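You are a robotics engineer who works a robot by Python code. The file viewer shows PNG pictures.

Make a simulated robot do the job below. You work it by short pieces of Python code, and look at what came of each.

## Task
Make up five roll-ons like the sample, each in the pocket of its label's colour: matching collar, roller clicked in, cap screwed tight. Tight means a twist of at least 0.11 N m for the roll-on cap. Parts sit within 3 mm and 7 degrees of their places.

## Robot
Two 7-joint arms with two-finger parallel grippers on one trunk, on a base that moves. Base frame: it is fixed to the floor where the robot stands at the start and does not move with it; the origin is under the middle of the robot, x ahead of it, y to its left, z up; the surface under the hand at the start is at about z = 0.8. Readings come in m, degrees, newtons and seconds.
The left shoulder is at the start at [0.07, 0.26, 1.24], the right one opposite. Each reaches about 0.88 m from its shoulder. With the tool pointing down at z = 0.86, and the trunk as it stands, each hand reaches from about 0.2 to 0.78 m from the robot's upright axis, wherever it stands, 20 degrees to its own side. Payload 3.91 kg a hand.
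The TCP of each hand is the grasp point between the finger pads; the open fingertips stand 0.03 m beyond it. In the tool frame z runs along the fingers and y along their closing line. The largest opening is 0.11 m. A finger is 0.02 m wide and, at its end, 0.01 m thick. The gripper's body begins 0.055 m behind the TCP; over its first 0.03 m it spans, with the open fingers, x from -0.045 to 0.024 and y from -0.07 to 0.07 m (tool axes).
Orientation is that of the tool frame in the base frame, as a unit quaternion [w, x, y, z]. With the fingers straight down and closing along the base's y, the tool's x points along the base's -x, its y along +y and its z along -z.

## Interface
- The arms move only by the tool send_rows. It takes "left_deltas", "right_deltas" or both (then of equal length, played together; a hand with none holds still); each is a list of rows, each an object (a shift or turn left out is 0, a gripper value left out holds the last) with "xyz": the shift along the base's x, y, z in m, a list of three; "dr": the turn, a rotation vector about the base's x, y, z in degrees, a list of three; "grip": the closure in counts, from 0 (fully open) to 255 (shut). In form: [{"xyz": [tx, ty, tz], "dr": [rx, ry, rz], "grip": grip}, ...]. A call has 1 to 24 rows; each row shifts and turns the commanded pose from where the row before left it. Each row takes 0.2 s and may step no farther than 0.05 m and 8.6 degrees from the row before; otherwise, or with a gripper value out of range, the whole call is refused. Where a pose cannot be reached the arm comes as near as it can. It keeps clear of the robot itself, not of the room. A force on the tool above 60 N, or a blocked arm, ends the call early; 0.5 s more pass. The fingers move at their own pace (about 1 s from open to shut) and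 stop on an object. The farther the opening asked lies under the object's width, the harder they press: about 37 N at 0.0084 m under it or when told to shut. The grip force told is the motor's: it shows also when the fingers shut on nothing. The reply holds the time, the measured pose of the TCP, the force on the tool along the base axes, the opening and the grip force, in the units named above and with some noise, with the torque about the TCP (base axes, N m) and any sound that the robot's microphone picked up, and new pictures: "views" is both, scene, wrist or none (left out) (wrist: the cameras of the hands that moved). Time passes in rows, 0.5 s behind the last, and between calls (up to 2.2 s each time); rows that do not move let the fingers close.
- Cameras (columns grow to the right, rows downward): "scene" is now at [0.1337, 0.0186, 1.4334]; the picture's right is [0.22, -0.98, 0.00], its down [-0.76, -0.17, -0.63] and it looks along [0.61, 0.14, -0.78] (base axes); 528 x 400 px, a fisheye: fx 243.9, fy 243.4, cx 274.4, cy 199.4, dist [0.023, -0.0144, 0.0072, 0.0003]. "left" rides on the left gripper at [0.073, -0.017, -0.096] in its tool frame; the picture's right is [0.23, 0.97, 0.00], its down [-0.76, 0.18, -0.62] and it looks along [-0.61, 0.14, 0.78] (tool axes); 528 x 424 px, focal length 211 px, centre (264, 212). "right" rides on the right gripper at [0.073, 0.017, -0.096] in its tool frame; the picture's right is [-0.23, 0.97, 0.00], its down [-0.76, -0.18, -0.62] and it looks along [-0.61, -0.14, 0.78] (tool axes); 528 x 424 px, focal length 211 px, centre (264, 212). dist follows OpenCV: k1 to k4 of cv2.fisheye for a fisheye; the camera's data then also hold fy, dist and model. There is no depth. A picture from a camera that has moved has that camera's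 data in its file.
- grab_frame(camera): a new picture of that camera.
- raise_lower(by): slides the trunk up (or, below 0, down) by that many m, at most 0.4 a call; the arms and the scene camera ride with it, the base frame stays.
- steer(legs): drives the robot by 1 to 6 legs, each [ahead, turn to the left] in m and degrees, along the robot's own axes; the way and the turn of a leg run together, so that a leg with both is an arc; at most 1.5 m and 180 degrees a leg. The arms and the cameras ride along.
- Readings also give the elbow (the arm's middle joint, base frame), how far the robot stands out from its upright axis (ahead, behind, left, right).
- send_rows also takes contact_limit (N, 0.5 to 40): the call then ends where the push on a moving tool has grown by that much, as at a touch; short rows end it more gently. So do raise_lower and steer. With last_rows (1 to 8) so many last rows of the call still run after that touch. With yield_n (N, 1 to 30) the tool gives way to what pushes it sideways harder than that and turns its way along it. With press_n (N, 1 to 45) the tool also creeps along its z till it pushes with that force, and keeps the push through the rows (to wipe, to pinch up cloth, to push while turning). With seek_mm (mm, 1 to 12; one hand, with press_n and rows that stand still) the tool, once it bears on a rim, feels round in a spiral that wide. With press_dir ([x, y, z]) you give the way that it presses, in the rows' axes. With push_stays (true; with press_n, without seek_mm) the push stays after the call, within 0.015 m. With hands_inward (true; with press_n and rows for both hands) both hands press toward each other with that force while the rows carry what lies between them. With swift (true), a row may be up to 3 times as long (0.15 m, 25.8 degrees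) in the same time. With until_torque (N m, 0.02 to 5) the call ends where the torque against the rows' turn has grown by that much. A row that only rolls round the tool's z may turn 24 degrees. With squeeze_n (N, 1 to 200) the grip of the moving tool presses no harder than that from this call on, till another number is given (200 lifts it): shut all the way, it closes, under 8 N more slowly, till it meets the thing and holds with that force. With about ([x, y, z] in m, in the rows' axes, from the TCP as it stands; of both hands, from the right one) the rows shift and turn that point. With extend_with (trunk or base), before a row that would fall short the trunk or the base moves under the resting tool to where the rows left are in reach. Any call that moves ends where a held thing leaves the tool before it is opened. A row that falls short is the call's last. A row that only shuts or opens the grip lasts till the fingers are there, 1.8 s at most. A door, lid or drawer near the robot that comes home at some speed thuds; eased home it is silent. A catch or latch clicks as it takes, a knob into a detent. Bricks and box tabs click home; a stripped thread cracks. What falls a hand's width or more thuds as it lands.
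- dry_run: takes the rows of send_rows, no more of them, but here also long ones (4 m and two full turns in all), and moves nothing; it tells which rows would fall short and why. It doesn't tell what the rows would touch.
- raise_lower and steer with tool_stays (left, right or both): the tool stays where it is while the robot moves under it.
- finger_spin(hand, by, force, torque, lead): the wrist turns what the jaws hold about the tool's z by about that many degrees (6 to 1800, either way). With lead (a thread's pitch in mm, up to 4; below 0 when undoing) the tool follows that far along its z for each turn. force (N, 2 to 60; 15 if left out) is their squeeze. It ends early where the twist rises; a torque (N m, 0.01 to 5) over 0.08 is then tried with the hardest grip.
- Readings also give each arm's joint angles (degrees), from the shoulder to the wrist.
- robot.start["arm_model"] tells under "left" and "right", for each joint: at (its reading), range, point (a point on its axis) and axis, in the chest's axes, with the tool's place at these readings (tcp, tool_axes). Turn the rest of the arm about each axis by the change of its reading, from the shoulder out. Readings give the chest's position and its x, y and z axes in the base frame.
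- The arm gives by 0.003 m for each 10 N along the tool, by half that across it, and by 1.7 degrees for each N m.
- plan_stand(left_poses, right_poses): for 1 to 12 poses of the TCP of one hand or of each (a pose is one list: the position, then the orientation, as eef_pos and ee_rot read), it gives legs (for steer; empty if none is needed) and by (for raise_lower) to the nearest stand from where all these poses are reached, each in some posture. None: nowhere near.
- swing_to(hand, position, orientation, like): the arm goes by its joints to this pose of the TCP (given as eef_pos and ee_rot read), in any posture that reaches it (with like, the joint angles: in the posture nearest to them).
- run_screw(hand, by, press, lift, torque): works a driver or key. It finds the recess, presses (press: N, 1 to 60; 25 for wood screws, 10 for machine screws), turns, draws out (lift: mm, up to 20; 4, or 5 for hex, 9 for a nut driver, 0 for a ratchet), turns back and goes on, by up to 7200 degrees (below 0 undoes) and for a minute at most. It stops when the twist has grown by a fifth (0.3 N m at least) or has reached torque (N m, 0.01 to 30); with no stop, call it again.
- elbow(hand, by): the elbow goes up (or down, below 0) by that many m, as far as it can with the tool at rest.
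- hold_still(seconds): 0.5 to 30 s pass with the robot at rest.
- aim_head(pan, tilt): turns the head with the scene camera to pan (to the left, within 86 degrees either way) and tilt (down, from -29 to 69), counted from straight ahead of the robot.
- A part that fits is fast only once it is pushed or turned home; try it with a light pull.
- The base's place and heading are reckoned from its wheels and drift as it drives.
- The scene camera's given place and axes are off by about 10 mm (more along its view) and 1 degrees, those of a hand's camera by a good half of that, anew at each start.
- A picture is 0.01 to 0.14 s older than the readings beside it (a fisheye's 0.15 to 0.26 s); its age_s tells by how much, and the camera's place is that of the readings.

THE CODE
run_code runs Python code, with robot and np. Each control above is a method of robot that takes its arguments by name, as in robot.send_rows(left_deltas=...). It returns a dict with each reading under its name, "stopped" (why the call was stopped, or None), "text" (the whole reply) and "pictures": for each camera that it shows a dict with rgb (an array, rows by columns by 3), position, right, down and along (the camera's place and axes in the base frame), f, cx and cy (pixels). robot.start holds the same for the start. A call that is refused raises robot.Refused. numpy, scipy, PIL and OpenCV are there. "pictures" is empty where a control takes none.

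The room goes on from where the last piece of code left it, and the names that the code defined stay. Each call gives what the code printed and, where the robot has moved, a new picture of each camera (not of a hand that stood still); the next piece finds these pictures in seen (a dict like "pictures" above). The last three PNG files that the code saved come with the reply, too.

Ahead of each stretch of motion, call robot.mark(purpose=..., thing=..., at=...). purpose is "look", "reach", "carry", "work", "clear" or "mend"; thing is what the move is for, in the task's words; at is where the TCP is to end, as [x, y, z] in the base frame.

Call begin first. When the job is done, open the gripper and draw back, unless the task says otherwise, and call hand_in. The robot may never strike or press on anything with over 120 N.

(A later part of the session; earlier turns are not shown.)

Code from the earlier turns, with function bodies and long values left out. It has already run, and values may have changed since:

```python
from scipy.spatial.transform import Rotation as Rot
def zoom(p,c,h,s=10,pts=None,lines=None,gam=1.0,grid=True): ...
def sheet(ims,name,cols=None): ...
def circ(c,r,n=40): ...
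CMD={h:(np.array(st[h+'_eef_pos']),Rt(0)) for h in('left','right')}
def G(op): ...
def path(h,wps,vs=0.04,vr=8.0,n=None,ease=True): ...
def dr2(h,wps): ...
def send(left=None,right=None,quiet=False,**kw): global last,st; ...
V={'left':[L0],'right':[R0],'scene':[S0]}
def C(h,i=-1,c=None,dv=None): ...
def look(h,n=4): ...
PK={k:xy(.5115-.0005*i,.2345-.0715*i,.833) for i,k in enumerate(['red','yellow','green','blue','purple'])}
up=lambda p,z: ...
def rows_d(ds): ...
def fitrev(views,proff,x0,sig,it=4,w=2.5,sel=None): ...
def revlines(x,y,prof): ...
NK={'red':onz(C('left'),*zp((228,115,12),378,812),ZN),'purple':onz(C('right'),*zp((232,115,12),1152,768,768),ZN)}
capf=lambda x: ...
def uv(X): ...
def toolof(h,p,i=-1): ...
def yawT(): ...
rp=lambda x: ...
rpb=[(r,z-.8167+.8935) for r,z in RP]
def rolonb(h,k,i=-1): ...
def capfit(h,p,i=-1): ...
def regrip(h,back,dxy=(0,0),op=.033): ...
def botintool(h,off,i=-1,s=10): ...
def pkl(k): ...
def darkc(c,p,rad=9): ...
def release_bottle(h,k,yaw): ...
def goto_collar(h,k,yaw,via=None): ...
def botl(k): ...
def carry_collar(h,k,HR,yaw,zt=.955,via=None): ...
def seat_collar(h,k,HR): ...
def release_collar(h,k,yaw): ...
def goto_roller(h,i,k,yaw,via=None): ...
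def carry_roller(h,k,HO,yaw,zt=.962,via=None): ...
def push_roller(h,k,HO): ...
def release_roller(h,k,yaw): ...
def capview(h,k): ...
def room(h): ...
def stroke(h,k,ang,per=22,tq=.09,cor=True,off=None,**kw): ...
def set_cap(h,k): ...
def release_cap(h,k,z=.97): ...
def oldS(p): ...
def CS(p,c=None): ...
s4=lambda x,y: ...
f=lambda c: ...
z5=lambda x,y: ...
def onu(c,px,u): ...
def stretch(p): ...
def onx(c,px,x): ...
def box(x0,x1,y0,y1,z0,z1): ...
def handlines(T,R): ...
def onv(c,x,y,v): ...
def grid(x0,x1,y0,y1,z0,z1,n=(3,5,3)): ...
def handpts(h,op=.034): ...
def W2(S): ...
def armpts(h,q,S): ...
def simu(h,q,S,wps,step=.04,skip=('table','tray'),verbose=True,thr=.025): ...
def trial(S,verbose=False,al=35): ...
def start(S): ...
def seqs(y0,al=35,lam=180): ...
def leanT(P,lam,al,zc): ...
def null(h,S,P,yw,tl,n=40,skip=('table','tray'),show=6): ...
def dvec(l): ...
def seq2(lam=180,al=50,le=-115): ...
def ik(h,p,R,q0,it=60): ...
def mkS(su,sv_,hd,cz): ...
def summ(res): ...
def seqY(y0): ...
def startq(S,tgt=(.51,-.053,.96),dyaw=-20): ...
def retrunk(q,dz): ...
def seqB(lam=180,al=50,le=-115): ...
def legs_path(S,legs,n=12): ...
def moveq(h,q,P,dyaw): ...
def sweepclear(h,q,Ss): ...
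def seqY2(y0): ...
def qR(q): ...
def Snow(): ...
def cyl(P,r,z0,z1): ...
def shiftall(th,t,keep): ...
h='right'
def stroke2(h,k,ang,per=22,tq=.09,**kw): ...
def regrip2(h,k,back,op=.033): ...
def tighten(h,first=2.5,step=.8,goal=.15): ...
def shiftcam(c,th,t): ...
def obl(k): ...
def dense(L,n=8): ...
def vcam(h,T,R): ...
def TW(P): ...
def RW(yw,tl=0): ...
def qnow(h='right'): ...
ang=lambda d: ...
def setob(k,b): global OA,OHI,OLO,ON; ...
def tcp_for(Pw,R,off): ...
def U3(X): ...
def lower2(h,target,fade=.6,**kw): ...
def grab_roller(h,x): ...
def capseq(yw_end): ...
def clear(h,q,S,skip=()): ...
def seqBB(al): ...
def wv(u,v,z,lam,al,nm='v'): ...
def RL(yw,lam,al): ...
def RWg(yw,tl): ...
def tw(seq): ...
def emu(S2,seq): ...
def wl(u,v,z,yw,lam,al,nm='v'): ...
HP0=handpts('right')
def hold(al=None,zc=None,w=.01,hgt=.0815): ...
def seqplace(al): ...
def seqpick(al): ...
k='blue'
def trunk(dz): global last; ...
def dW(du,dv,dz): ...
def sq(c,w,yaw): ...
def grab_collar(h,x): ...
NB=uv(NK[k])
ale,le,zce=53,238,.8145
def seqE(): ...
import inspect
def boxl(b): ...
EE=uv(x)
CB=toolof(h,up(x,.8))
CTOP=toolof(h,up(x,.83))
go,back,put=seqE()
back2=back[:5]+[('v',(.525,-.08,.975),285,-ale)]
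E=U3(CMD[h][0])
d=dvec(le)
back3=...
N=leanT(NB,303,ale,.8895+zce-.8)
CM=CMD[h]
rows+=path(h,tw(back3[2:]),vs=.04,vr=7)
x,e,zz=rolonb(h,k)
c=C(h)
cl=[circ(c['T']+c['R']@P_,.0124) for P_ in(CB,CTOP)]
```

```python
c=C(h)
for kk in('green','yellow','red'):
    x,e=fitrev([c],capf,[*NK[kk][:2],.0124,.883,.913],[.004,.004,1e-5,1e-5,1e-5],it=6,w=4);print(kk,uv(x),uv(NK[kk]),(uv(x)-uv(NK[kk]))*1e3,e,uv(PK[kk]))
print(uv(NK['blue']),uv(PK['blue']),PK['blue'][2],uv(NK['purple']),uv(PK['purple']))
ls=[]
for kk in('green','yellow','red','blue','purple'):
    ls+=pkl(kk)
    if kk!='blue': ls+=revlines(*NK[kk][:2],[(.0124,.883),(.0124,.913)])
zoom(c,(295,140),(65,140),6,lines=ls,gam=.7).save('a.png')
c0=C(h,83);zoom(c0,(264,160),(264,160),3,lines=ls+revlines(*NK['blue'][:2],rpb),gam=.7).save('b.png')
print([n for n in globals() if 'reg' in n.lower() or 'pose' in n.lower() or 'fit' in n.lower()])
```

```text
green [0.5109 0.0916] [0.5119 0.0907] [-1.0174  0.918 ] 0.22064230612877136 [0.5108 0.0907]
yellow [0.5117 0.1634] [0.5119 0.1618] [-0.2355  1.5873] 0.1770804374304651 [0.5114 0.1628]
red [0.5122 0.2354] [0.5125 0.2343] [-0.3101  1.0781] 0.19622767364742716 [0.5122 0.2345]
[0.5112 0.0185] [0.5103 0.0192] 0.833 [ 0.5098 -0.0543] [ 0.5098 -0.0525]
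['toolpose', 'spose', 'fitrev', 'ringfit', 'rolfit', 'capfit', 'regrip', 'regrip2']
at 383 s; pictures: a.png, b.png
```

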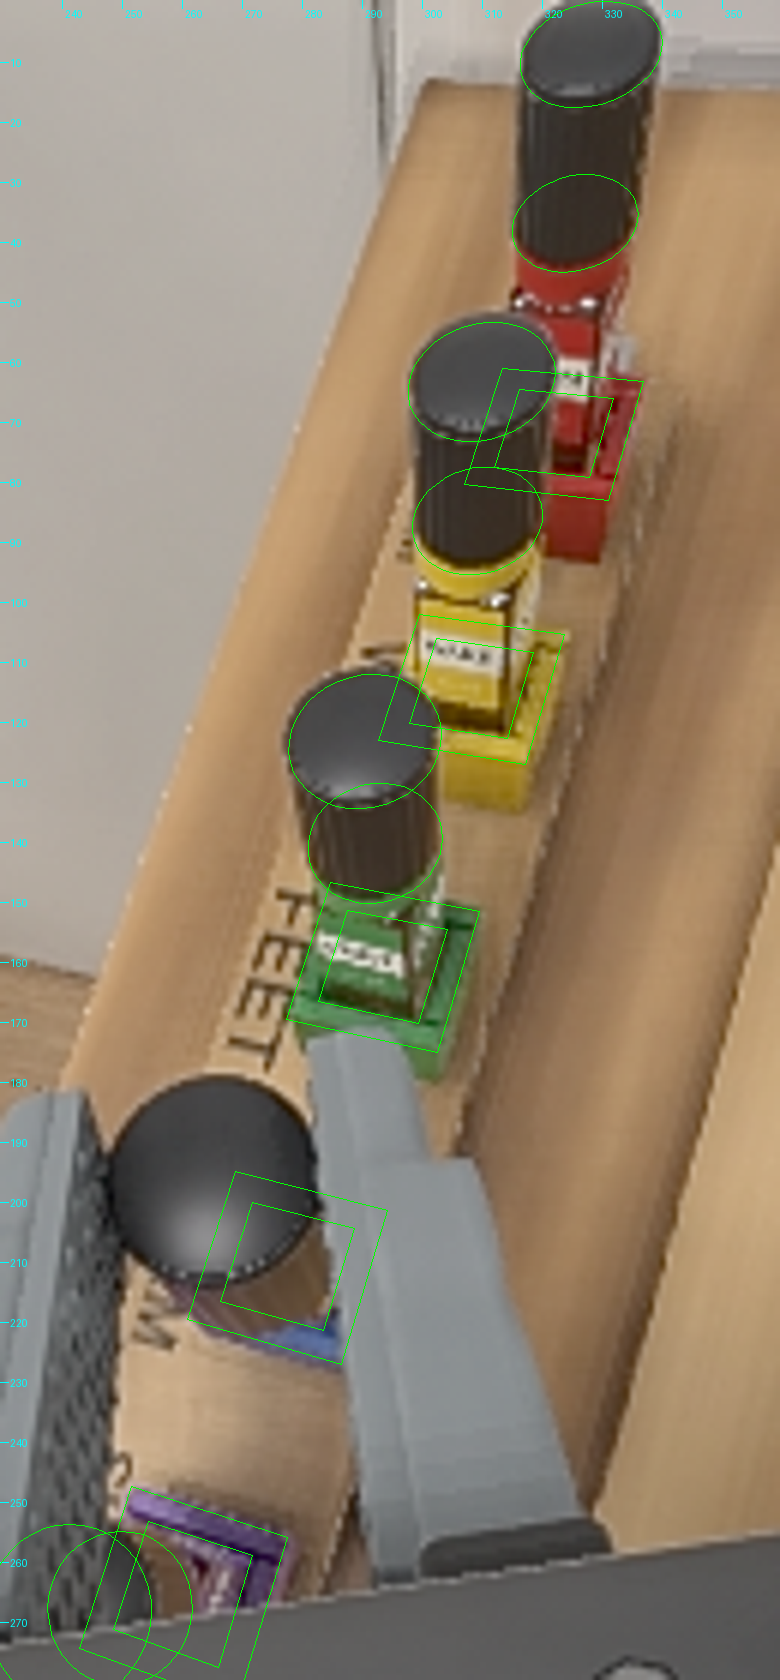

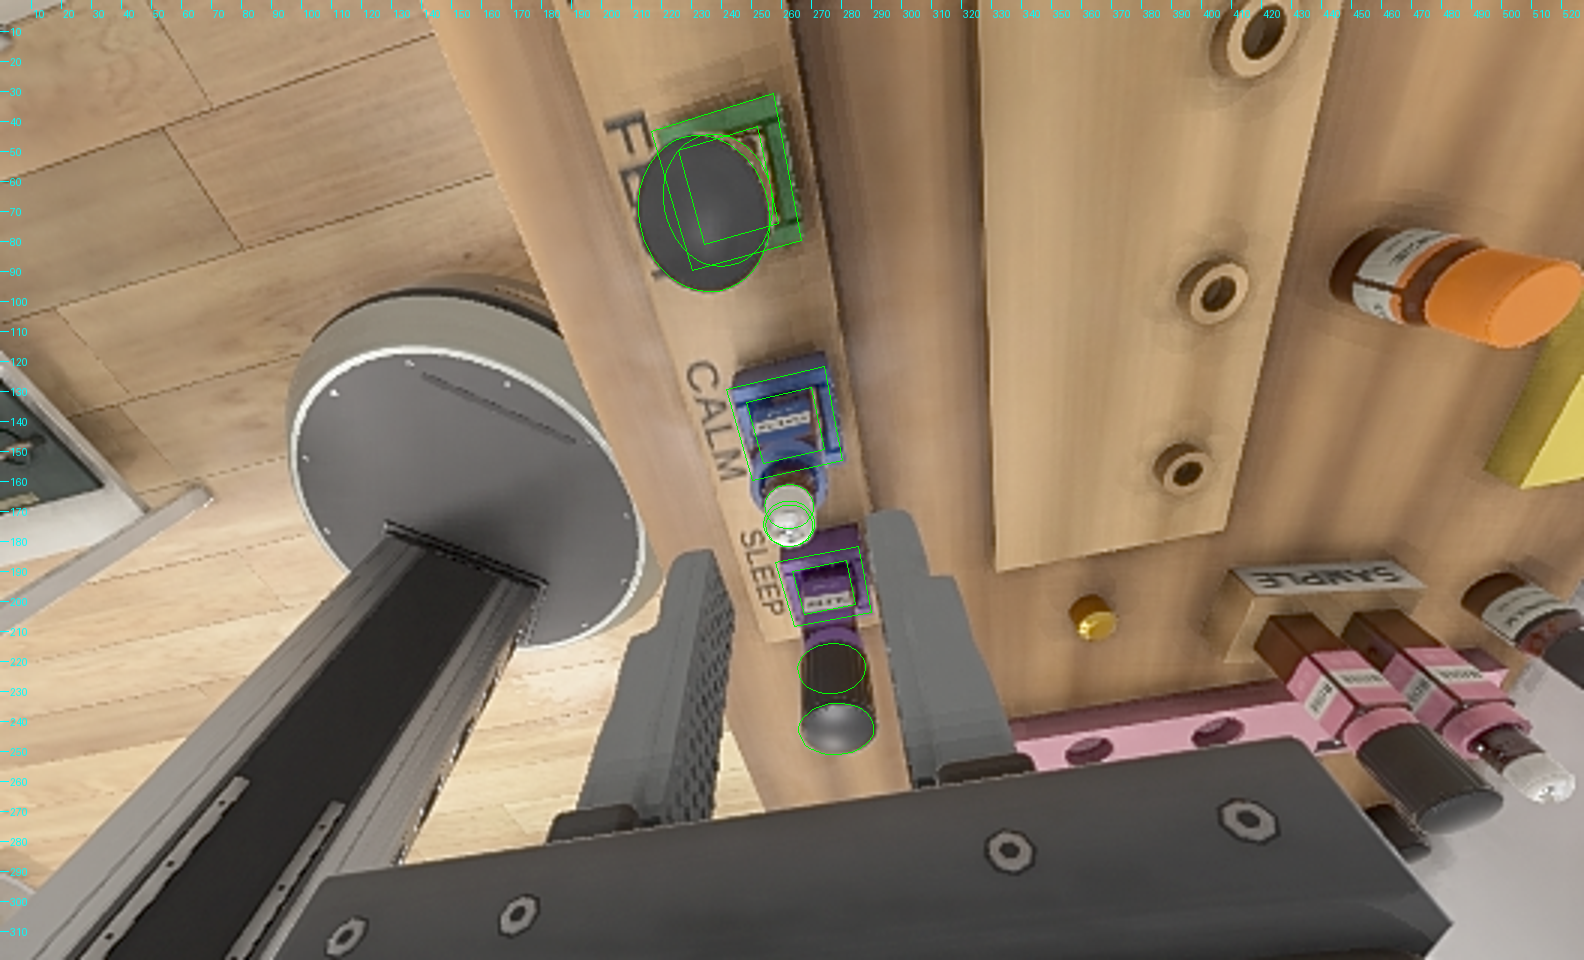

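```python
def capk(c,kk): return fitrev([c],capf,[*NK[kk][:2],.0124,.883,.913],[.004,.004,1e-5,1e-5,1e-5],it=6,w=4)
g0,e=capk(c0,'green');b0,e2,_=rolonb(h,k,83);print(uv(g0),e,uv(b0),e2)
REL=b0[:2]-g0[:2]
g1,e=capk(C(h),'green');nb=g1[:2]+REL;print(uv(nb))
ax=C(h)['R']@(CTOP-CB);print('cap axis',ax/np.linalg.norm(ax))
# orientation that keeps the cap upright
def Rcap(lam):
    R=RW(lam,-ale);a=R.apply(CTOP-CB);a/=np.linalg.norm(a);return Rot.from_rotvec(np.cross(a,[0,0,1.]))*R
print(np.degrees((Rcap(303)*RW(303,-ale).inv()).as_rotvec()),np.degrees((Rot.from_matrix(C(h)['R'])*CMD[h][1].inv()).as_rotvec()),C(h)['T']-CMD[h][0])
```

```text
[0.5115 0.0909] 0.2289937133738273 [0.5112 0.0185] 0.13170711663518767
[0.5105 0.0192]
cap axis [0.0082 0.0008 1.    ]
[-0.0115 -0.3135  0.    ] [-0.0941  0.1576  0.11  ] [-0.0005  0.0024 -0.0036]
at 383 s; pictures: none, as the robot has not moved
```

```python
R=Rcap(303);off=CMD[h][0]-C(h)['T']
tgt=tcp_for(up(nb,.912),R,CB)+off*np.array([.5,.5,.8])
mid=tgt+[0,0,.008]
r=send(right=path(h,[(mid,R),(tgt,R)],n=5));look(h);c=C(h)
g1,e=capk(c,'green');nb=g1[:2]+REL;cb=c['T']+c['R']@CB;ax=c['R']@(CTOP-CB)/.03
print('neck',uv(nb),e,'cap bottom',U3(cb),'diff mm',(uv(nb)-uv(cb))*1e3,'axis',ax,'off',c['T']-CMD[h][0])
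for kk in('yellow',):
    x,e=capk(c,kk);print(kk,uv(x),e)
ls=[circ(c['T']+c['R']@P_,.0124) for P_ in(CB,CTOP)]+pkl('blue')+pkl('green')+revlines(*g1[:2],capf(g1))+revlines(*nb,rpb)
zoom(c,(275,160),(70,100),7,lines=ls,gam=.6).save('a.png')
look('scene');zoom(CS(),up(nb,.9),(30,30),14,gam=.7).save('b.png')
```

```text
t=384.8 stopped=None
 right: p=[0.5074, 0.1167, 0.9549] yaw=-45.2 F=[-0.9, -1.0, -0.7] T=[0.03, -0.01, 0.03] op=0.0241 gf=10.4 q=[85.8, 21.7, -111.4, 80.2, -21.2, 30.1, -116.3]
 right joints allow a turn about the tool's z of: [320.0, -80.0]
right view 90 T [0.507  0.1167 0.9549] cmd [0.5092 0.1142 0.9564] yaw -45.0 [-0.5622  0.5631]
neck [0.5098 0.0195] 0.22207456232362746 cap bottom [0.5088 0.0207 0.9134] diff mm [ 1.0416 -1.2874] axis [0.002  0.0032 1.    ] off [-0.0022  0.0025 -0.0015]
yellow [0.5109 0.1638] 0.17242689148021034
Traceback (most recent call last):
  File "code197", line 11, in <module>
    look('scene');zoom(CS(),up(nb,.9),(30,30),14,gam=.7).save('b.png')
                       ~~^^
TypeError: CS() missing 1 required positional argument: 'p'
at 385 s; pictures: scene, right, a.png
```

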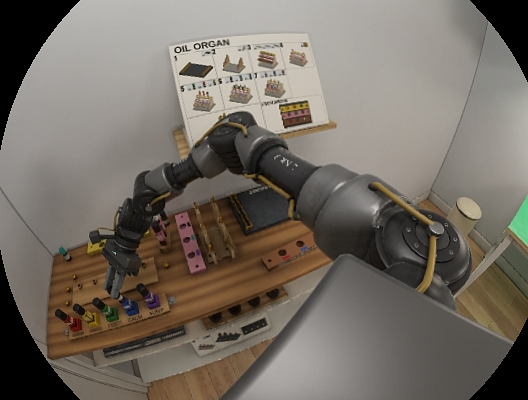

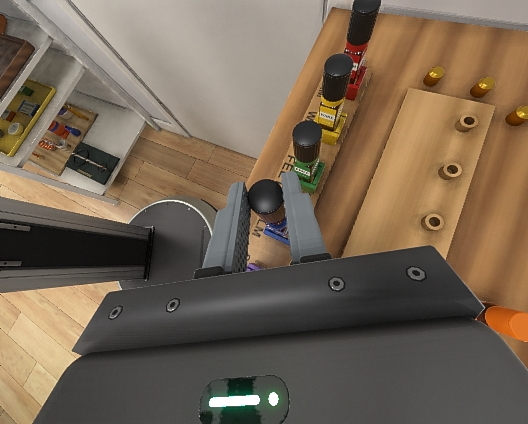

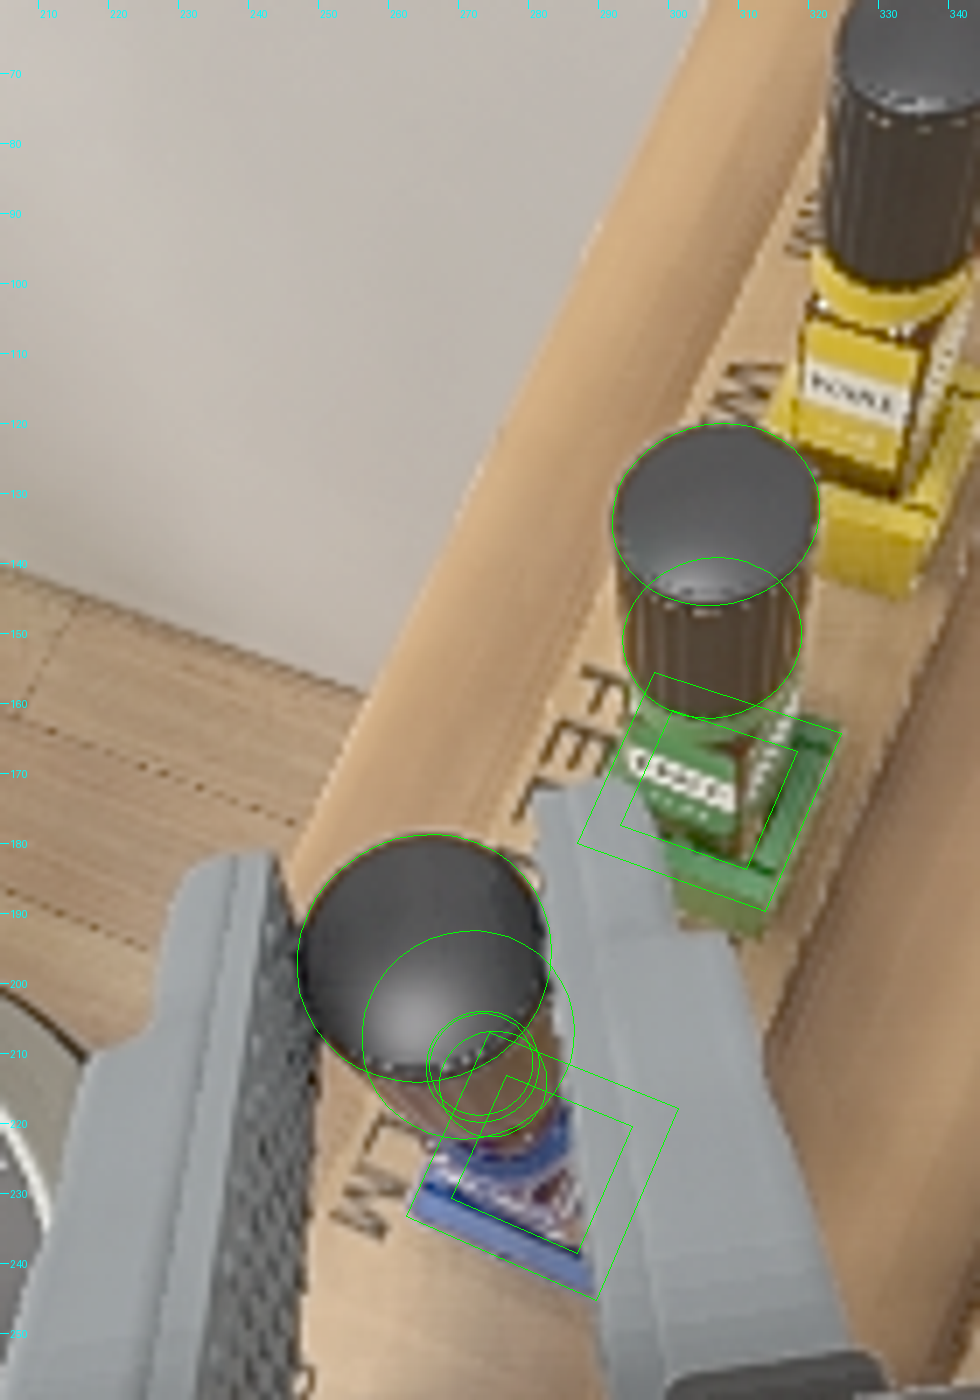

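```python
def stat():
    global nb,cb
    look(h);c=C(h)
    g1,e=capk(c,'green');nb=g1[:2]+REL;cb=c['T']+c['R']@CB;ax=c['R']@(CTOP-CB)/.03
    print('neck',uv(nb),e,'cap bottom',U3(cb),'diff mm',(uv(nb)-uv(cb))*1e3,'axis',ax,'off',c['T']-CMD[h][0])
    ls=[circ(c['T']+c['R']@P_,.0124) for P_ in(CB,CTOP)]+pkl('blue')+revlines(*g1[:2],capf(g1))+[circ(up(nb,.8815),.0114)]
    zoom(c,(280,190),(60,70),8,lines=ls,gam=.6).save('a.png')
d=(nb-cb[:2])*.5
r=send(right=rows_d([[d[0],d[1],-.003],[0,0,-.005],[0,0,-.005]]),contact_limit=2.5);stat()
```

```text
t=385.9 stopped=None
 right: p=[0.5085, 0.1161, 0.9429] yaw=-45.0 F=[0.0, -0.9, -0.4] T=[-0.01, 0.0, 0.0] op=0.0241 gf=10.5 q=[84.6, 21.4, -111.9, 78.8, -20.6, 30.4, -117.3]
 right joints allow a turn about the tool's z of: [320.0, -70.0]
right view 91 T [0.5092 0.1157 0.9425] cmd [0.5099 0.1137 0.9434] yaw -45.0 [-0.5607  0.5644]
neck [0.5106 0.0188] 0.2155040911523578 cap bottom [0.5108 0.0193 0.9009] diff mm [-0.1999 -0.4524] axis [0.0009 0.0025 1.    ] off [-0.0006  0.002  -0.001 ]
at 386 s; pictures: scene, right, a.png
```

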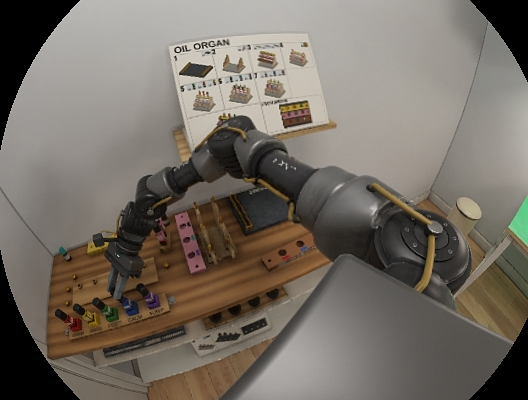

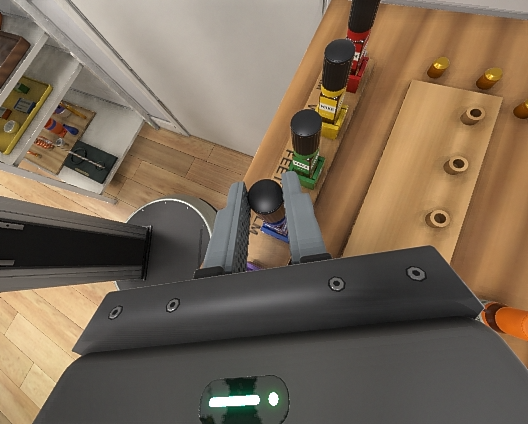

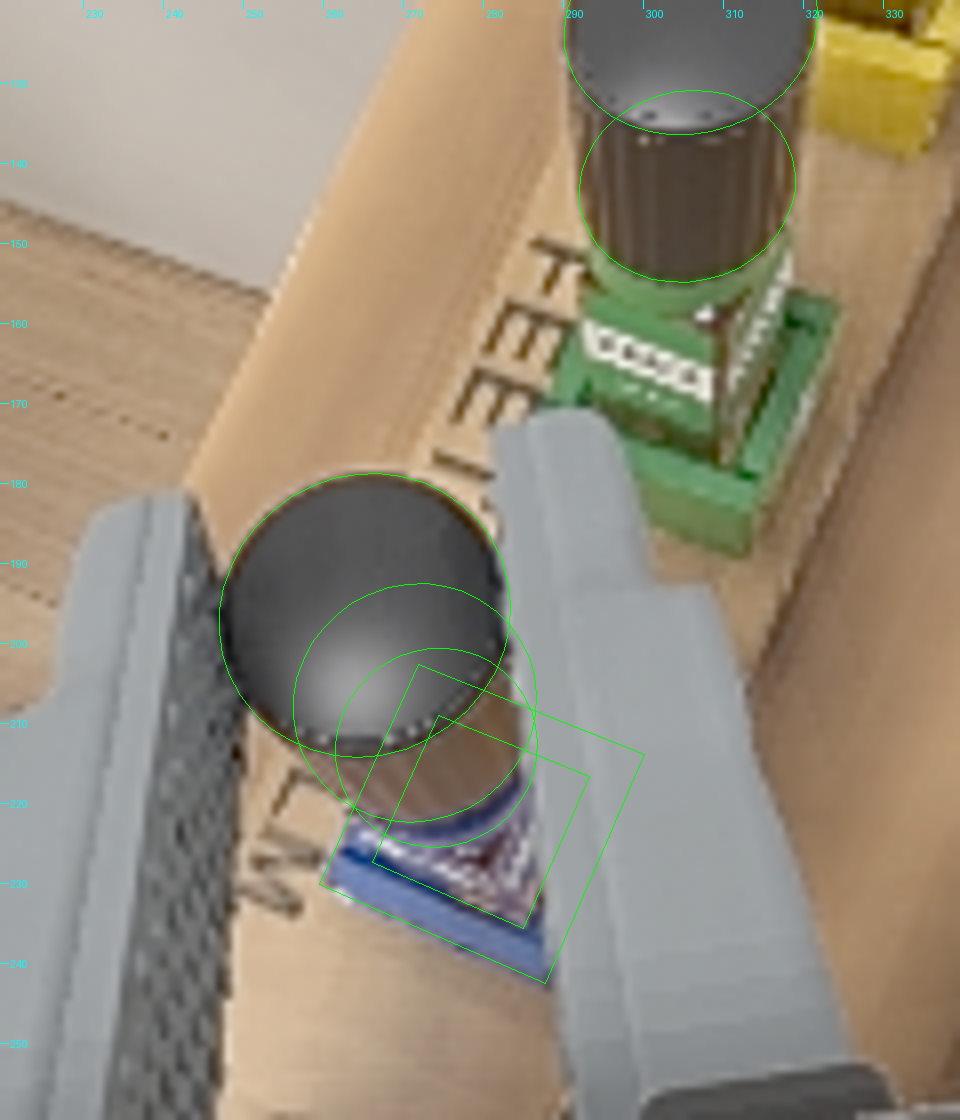

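```python
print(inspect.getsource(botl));print(rpb);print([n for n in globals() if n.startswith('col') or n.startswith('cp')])
ims=[]
for i in(90,91):
    c=C(h,i);g1,e=capk(c,'green');n_=g1[:2]+REL
    ims.append(zoom(c,(275,222),(24,22),16,gam=.7))
    ims.append(zoom(c,(275,222),(24,22),16,gam=.7,lines=[circ(up(n_,.8815),.0114),circ(up(n_,.8745),.0114),circ(up(n_,.8815),.009),sq(up(n_,.872),.02,yawT())]))
sheet(ims,'a.png',2)
c=C(h,83);sheet([zoom(c,up(b0,.88),(24,26),16,gam=.7),zoom(c,up(b0,.88),(24,26),16,gam=.7,lines=[circ(up(b0,.8815),.0114),circ(up(b0,.8745),.0114),circ(up(b0,.8815),.009),sq(up(b0,.872),.02,yawT())])],'b.png')
```

```text
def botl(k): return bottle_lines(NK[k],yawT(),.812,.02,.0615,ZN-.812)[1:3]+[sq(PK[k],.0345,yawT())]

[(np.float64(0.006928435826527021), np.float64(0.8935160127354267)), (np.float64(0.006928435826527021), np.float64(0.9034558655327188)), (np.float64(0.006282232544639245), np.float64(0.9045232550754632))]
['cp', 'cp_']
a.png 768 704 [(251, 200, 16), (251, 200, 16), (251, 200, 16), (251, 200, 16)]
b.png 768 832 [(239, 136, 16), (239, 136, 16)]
at 386 s; pictures: a.png, b.png
```

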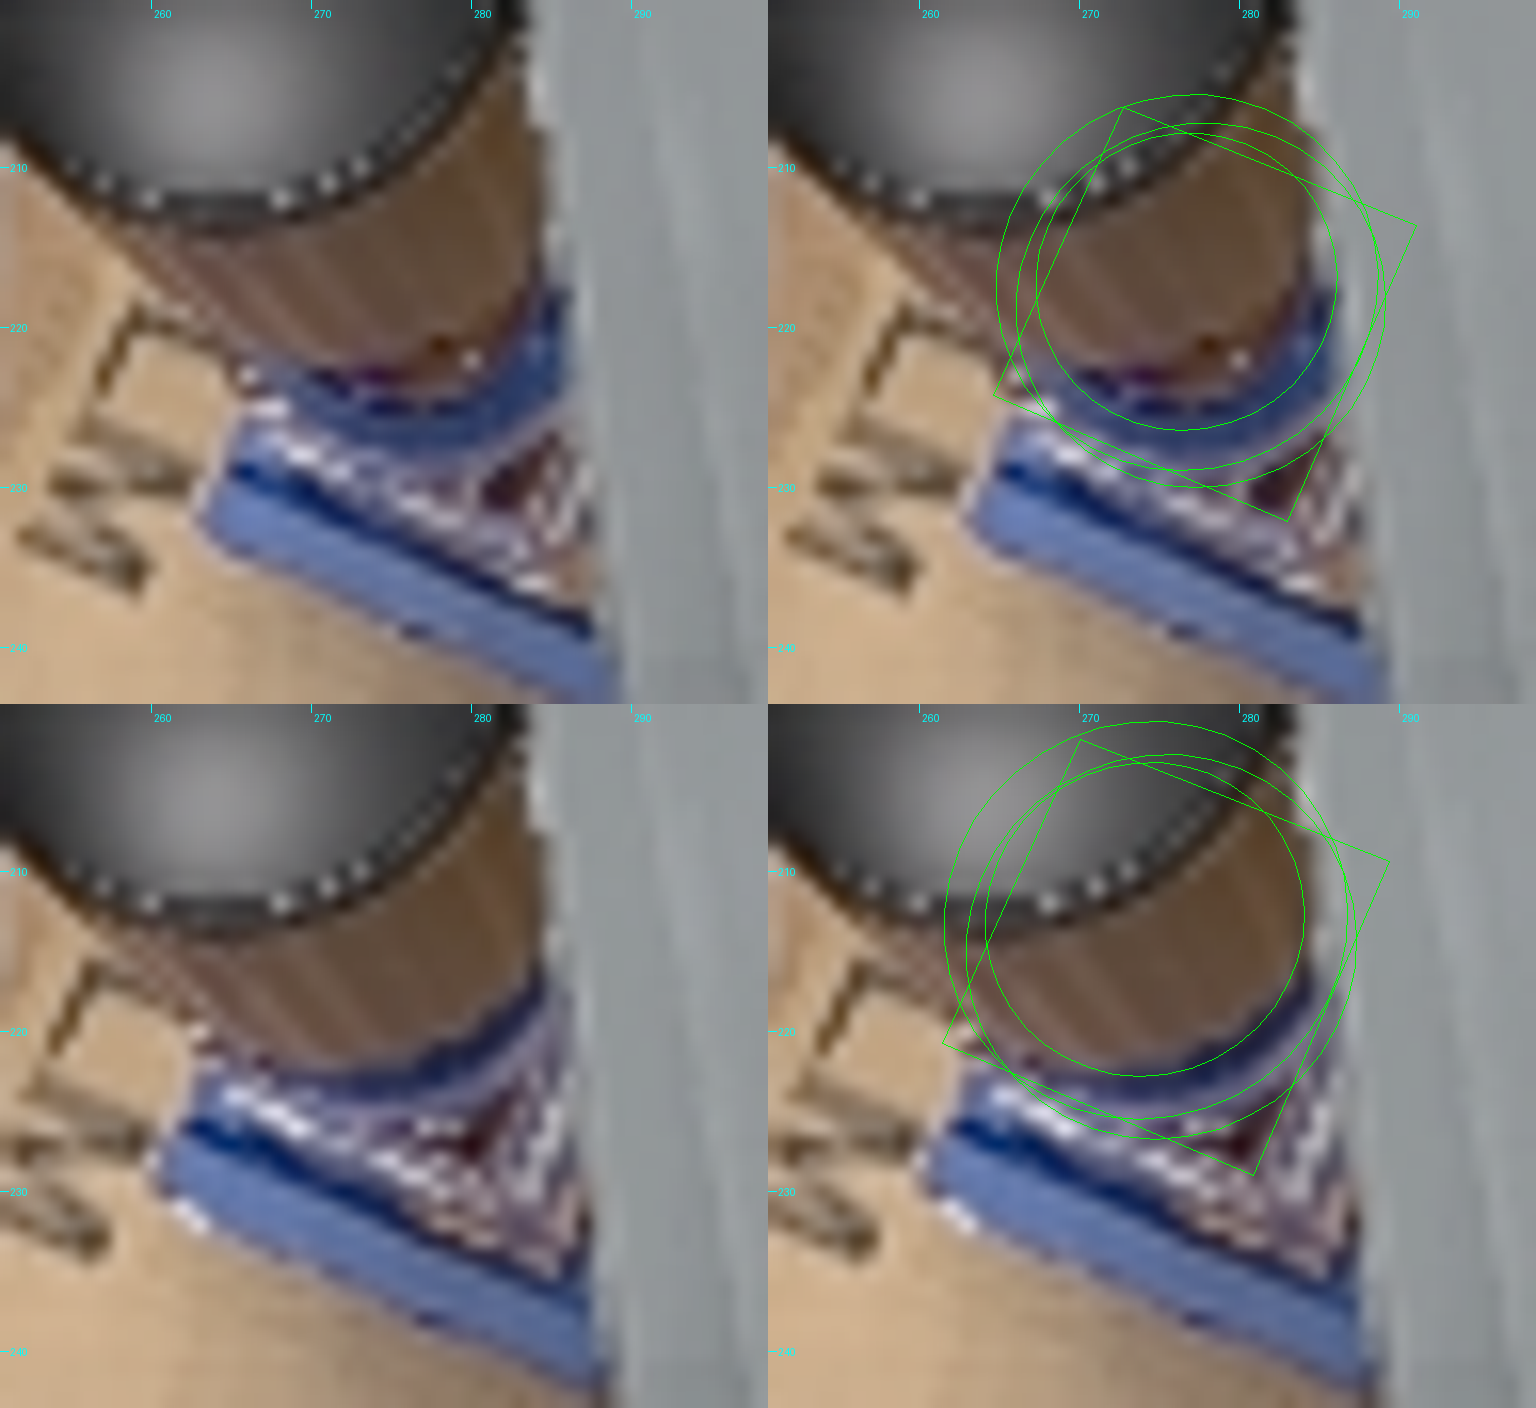

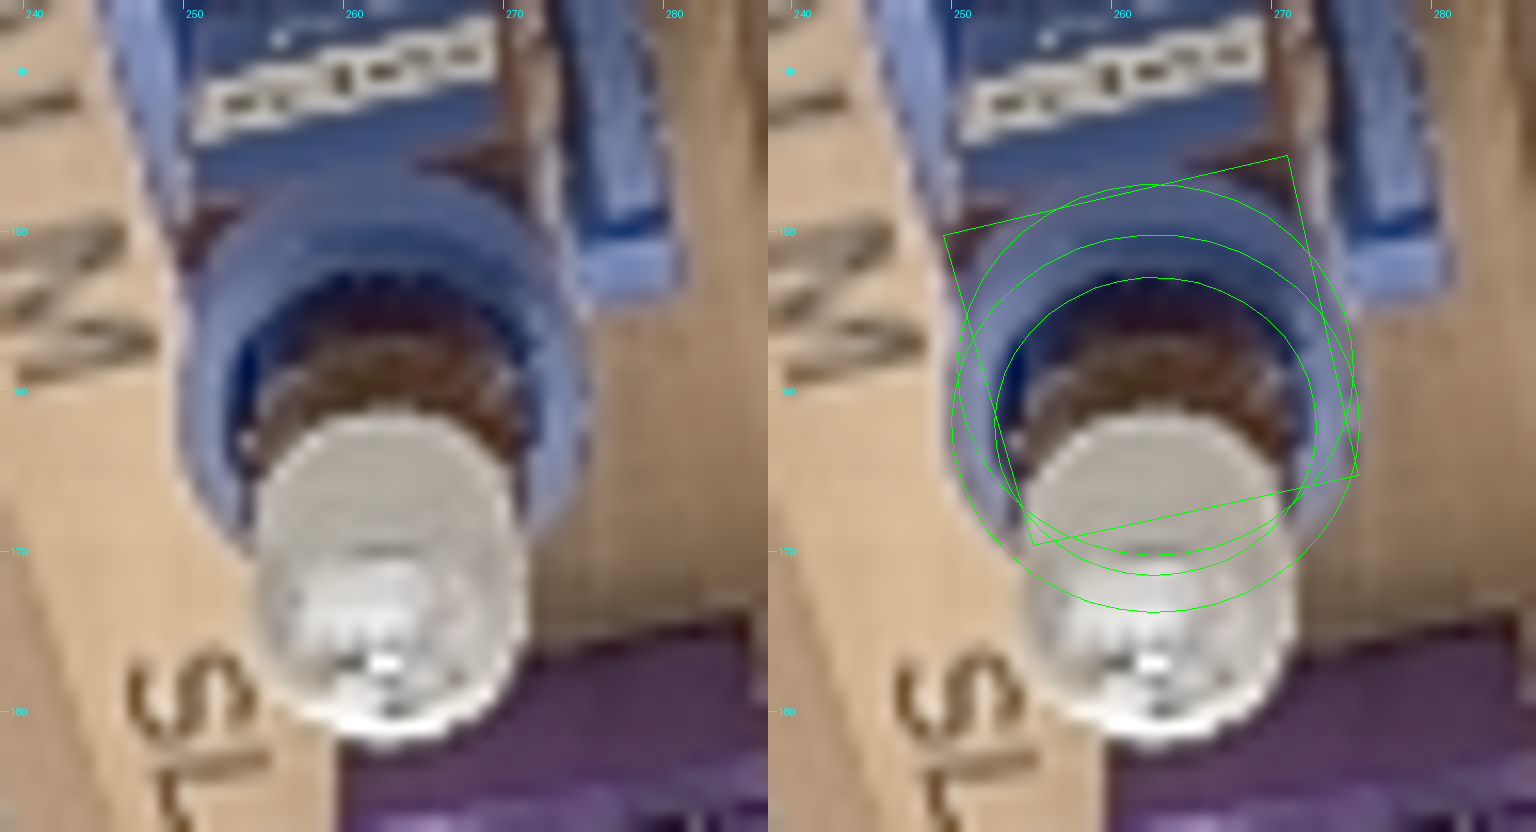

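```python
r=send(right=rows_d([[0,0,-.004],[0,0,-.004],[0,0,-.002],[0,0,-.002],[0,0,-.0015],[0,0,-.001]]),contact_limit=2);stat()
```

```text
t=387.6 stopped=stopped in row 6 (right hand): the force on the tool changed by as much as was asked; the commanded pose now lies on the row's line, as far along as the tool got
 right: p=[0.5102, 0.1164, 0.9311] yaw=-45.0 F=[0.9, 0.3, -0.1] T=[0.03, 0.0, 0.01] op=0.0241 gf=10.5 q=[83.5, 20.9, -112.3, 77.6, -20.2, 30.6, -118.1]
 right joints allow a turn about the tool's z of: [330.0, -70.0]
 stopped in row 6 (right hand): the force on the tool changed by as much as was asked; the commanded pose now lies on the row's line, as far along as the tool got
right view 92 T [0.5094 0.1159 0.9309] cmd [0.5102 0.1164 0.9311] yaw -45.1 [-0.5621  0.5627]
neck [0.51   0.0193] 0.20460202478914197 cap bottom [0.5109 0.0194 0.8894] diff mm [-0.9254 -0.172 ] axis [0.0021 0.0042 1.    ] off [-0.0008 -0.0005 -0.0002]
at 388 s; pictures: scene, right, a.png
```

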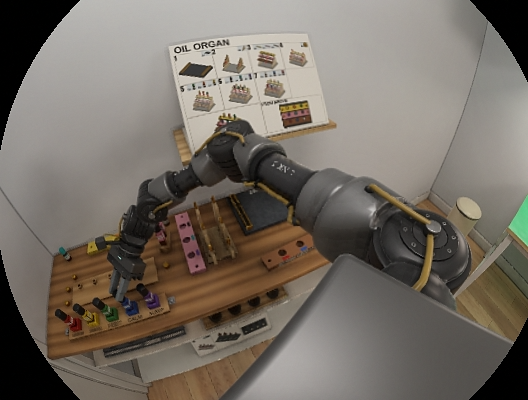

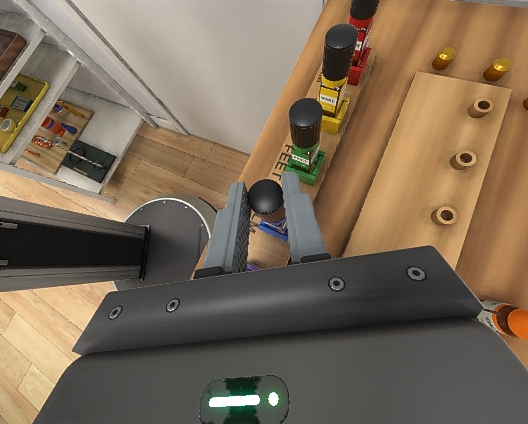

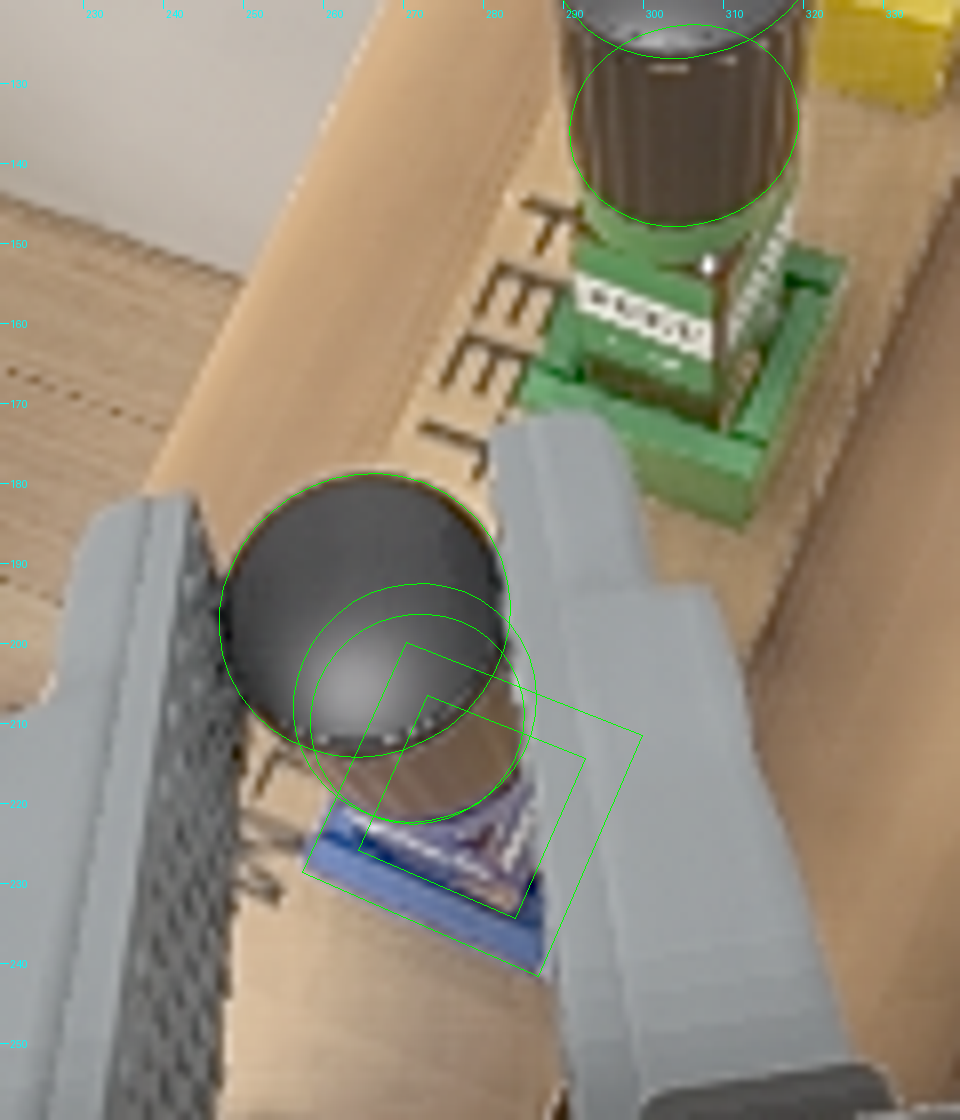

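```python
hold()
Nz=C(h)['T'][2]
seq=[('t',np.r_[leanT(uv(nb),l,ale,.9)[:2],Nz-.0005],l,-ale) for l in(285,265,243)]
q,res=simu(h,qnow(),Snow(),seq,thr=.04)
ab=C(h)['R']@CB
robot.mark(purpose='work',thing='cap of the blue roll-on',at=[float(x) for x in TW(seq[-1][1])])
rows=[{'dr':[0,0,-a]} for a in(4,7.5,7.5,7.5,7.5,7.5,7.5,7,4)]
r=send(right=rows,press_n=2.5,press_dir=[0,0,-1],about=[float(x) for x in ab],until_torque=.15);print(r['text'][-500:]);stat()
```

```text
t         [  80   27 -108   91  -18    7 -108] elb [ 0.54 -0.42  1.18] ro blue:4(hand) ro purple:15(hand) ro green:36(hand)
t         [  77   29 -105  103  -16  -19  -96] elb [ 0.53 -0.43  1.17] ro blue:5(hand) ro purple:14(hand)
t         [  74   24 -103  109  -19  -48  -79] elb [ 0.53 -0.41  1.15] ro blue:4(hand) ro purple:15(hand) ro green:37(hand)
t=389.9 stopped=None
 right: p=[0.4939, 0.1115, 0.9298] yaw=-104.6 F=[0.5, 1.3, 3.2] T=[0.01, -0.06, 0.03] op=0.0241 gf=10.9 q=[73.5, 24.5, -102.1, 108.7, -20.1, -47.7, -79.6]
 right joints allow a turn about the tool's z of: [300.0, -120.0]
ning: 0.0241
right_grip_force: 10.9
right_joint angles: [73.5, 24.5, -102.1, 108.7, -20.1, -47.7, -79.6]
right_elbow: [0.606, -0.284, 1.1454]
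right joints allow a turn about the tool's z of: [300.0, -120.0]
trunk travel left (down, up): [-0.764, 0.176]
robot x, y, heading: [0.0442, -0.2201, 36.7]
stands out: [0.595, 0.284, 0.405, 0.456]
chest position: [0.042, -0.2171, 1.2536]
chest axes: [[0.8028, 0.5962, 0.0002], [-0.5962, 0.8028, -0.0002], [-0.0003, 0.0001, 1.0]]
head pan, tilt: [-52.0, 42.1]
right view 93 T [0.494  0.1102 0.9303] cmd [0.4939 0.1115 0.9298] yaw -104.5 [0.2089 0.7693]
neck [0.5111 0.0194] 0.21630254636794505 cap bottom [0.511  0.0182 0.8888] diff mm [0.0724 1.2105] axis [-0.0023 -0.001   1.    ] off [ 0.0001 -0.0013  0.0005]
at 390 s; pictures: scene, right, a.png
```

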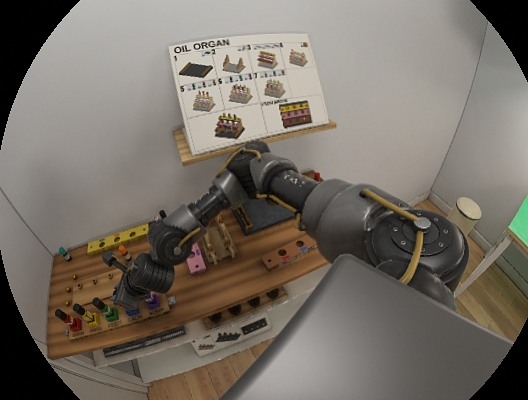

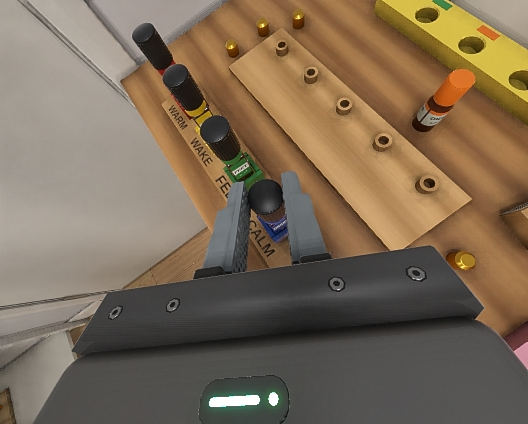

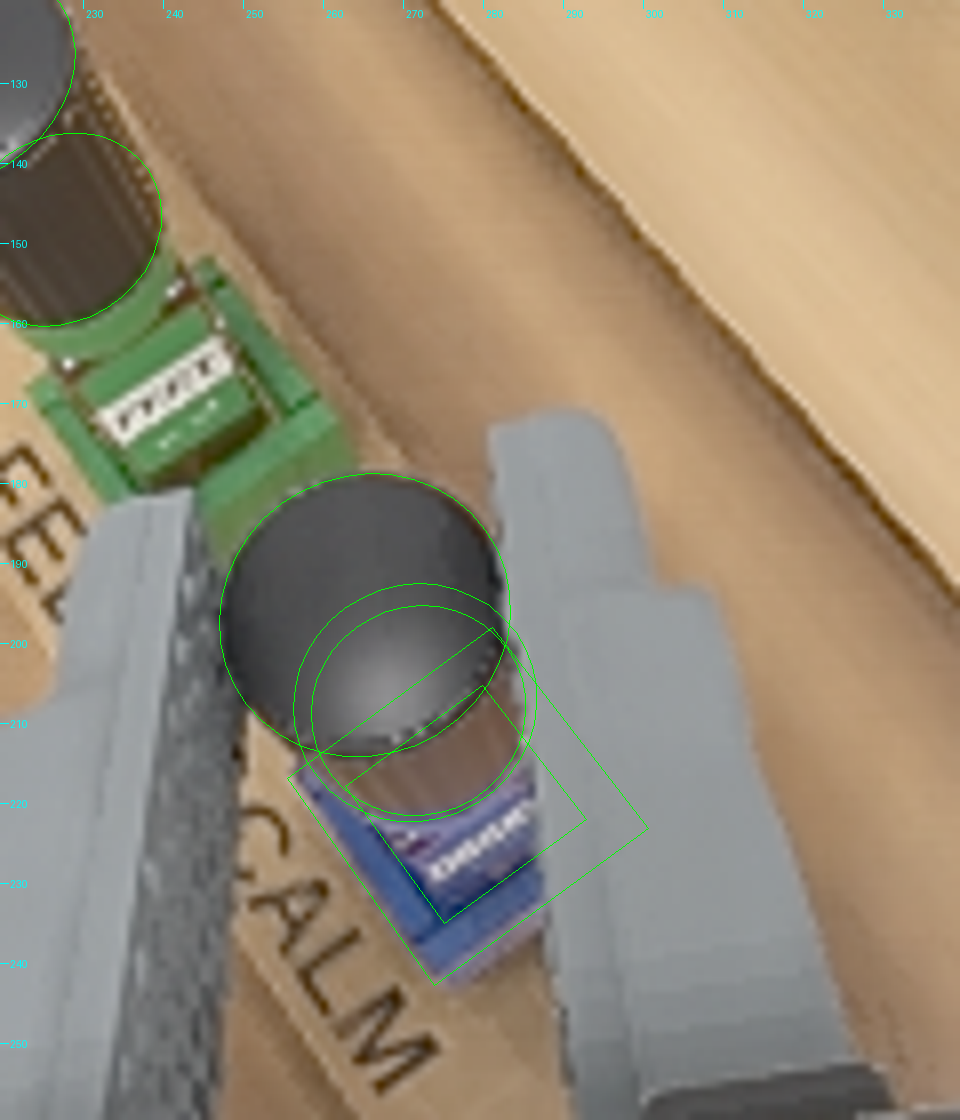

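```python
NB=(uv(nb)+uv(cb))/2;NK[k]=TW([*NB,NK[k][2]]);print(NB)
def lw(l,al,z):
    p=leanT(NB,l,al,.9);p[2]=z;return ('s',p,l,-al)
seq=[lw(262,36,.934),lw(300,14,.931),('s',(*NB,.926),335,0),('s',(*NB,.9248),355,0)]
hold();q,res=simu(h,qnow(),Snow(),seq,thr=.04)
print(dr2(h,tw(seq)))
print(np.abs(HP0[:,1])[HP0[:,2]>-.05].max(), len(path(h,tw(seq),vr=8)))
```

```text
[0.511  0.0188]
s         [  83   20 -101   98  -42  -18  -78] elb [ 0.54 -0.37  1.2 ] ro blue:3(hand) ro purple:23(hand) ro green:37(hand)
s         [  93    2 -112   73  -56   15 -110] elb [ 0.5  -0.26  1.26] ro blue:2(hand) ro green:28(hand)
s         [  99  -10 -126   68  -58   22 -140] elb [ 0.46 -0.2   1.29] ro blue:1(hand) ro purple:24(hand) ro green:24(hand)
s         [ 101  -11 -130   69  -53   24 -157] elb [ 0.46 -0.19  1.3 ] ro blue:3(hand) ro purple:23(hand) ro green:23(hand)
every row is in reach
0.035 17
at 390 s; pictures: scene
```

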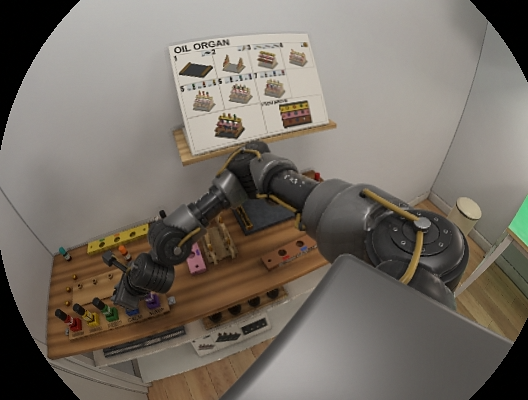

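```python
seq=[lw(262,36,.934),lw(288,16,.931),('s',(*NB,.9255),312,0)]
robot.mark(purpose='reach',thing='cap of the blue roll-on',at=[float(x) for x in TW([*NB,.925])])
rows=[{'grip':G(.042)}]+path(h,tw(seq),vr=8)+[{'dr':[0,0,23]},{'dr':[0,0,23]}]
print(len(rows))
r=send(right=rows);look(h);c=C(h)
x,e=fitrev([c],capf,[*NK[k][:2],.0124,.8888,.9188],[.004,.004,1e-5,1e-5,1e-5],it=6,w=4);print(uv(x),e,toolof(h,up(x,.8888)),U3(c['T']))
zoom(c,(264,195),(60,55),8,lines=revlines(*x[:2],capf(x))+pkl(k),gam=.6).save('a.png')
```

```text
15
t=393.6 stopped=None
 right: p=[0.4995, 0.1272, 0.9262] yaw=10.2 F=[0.3, 0.1, -0.1] T=[0.02, -0.03, 0.0] op=0.0414 gf=0.0 q=[100.8, -10.8, -130.9, 69.0, -52.4, 24.2, -159.6]
 right joints allow a turn about the tool's z of: [350.0, -20.0]
right view 94 T [0.4994 0.126  0.9255] cmd [0.498  0.1265 0.9255] yaw 10.3 [ 0.0039 -0.0028]
[0.5115 0.0196] 0.24507754424679049 [0.001  0.0017 0.0367] [0.5123 0.018  0.9255]
at 394 s; pictures: scene, right, a.png
```

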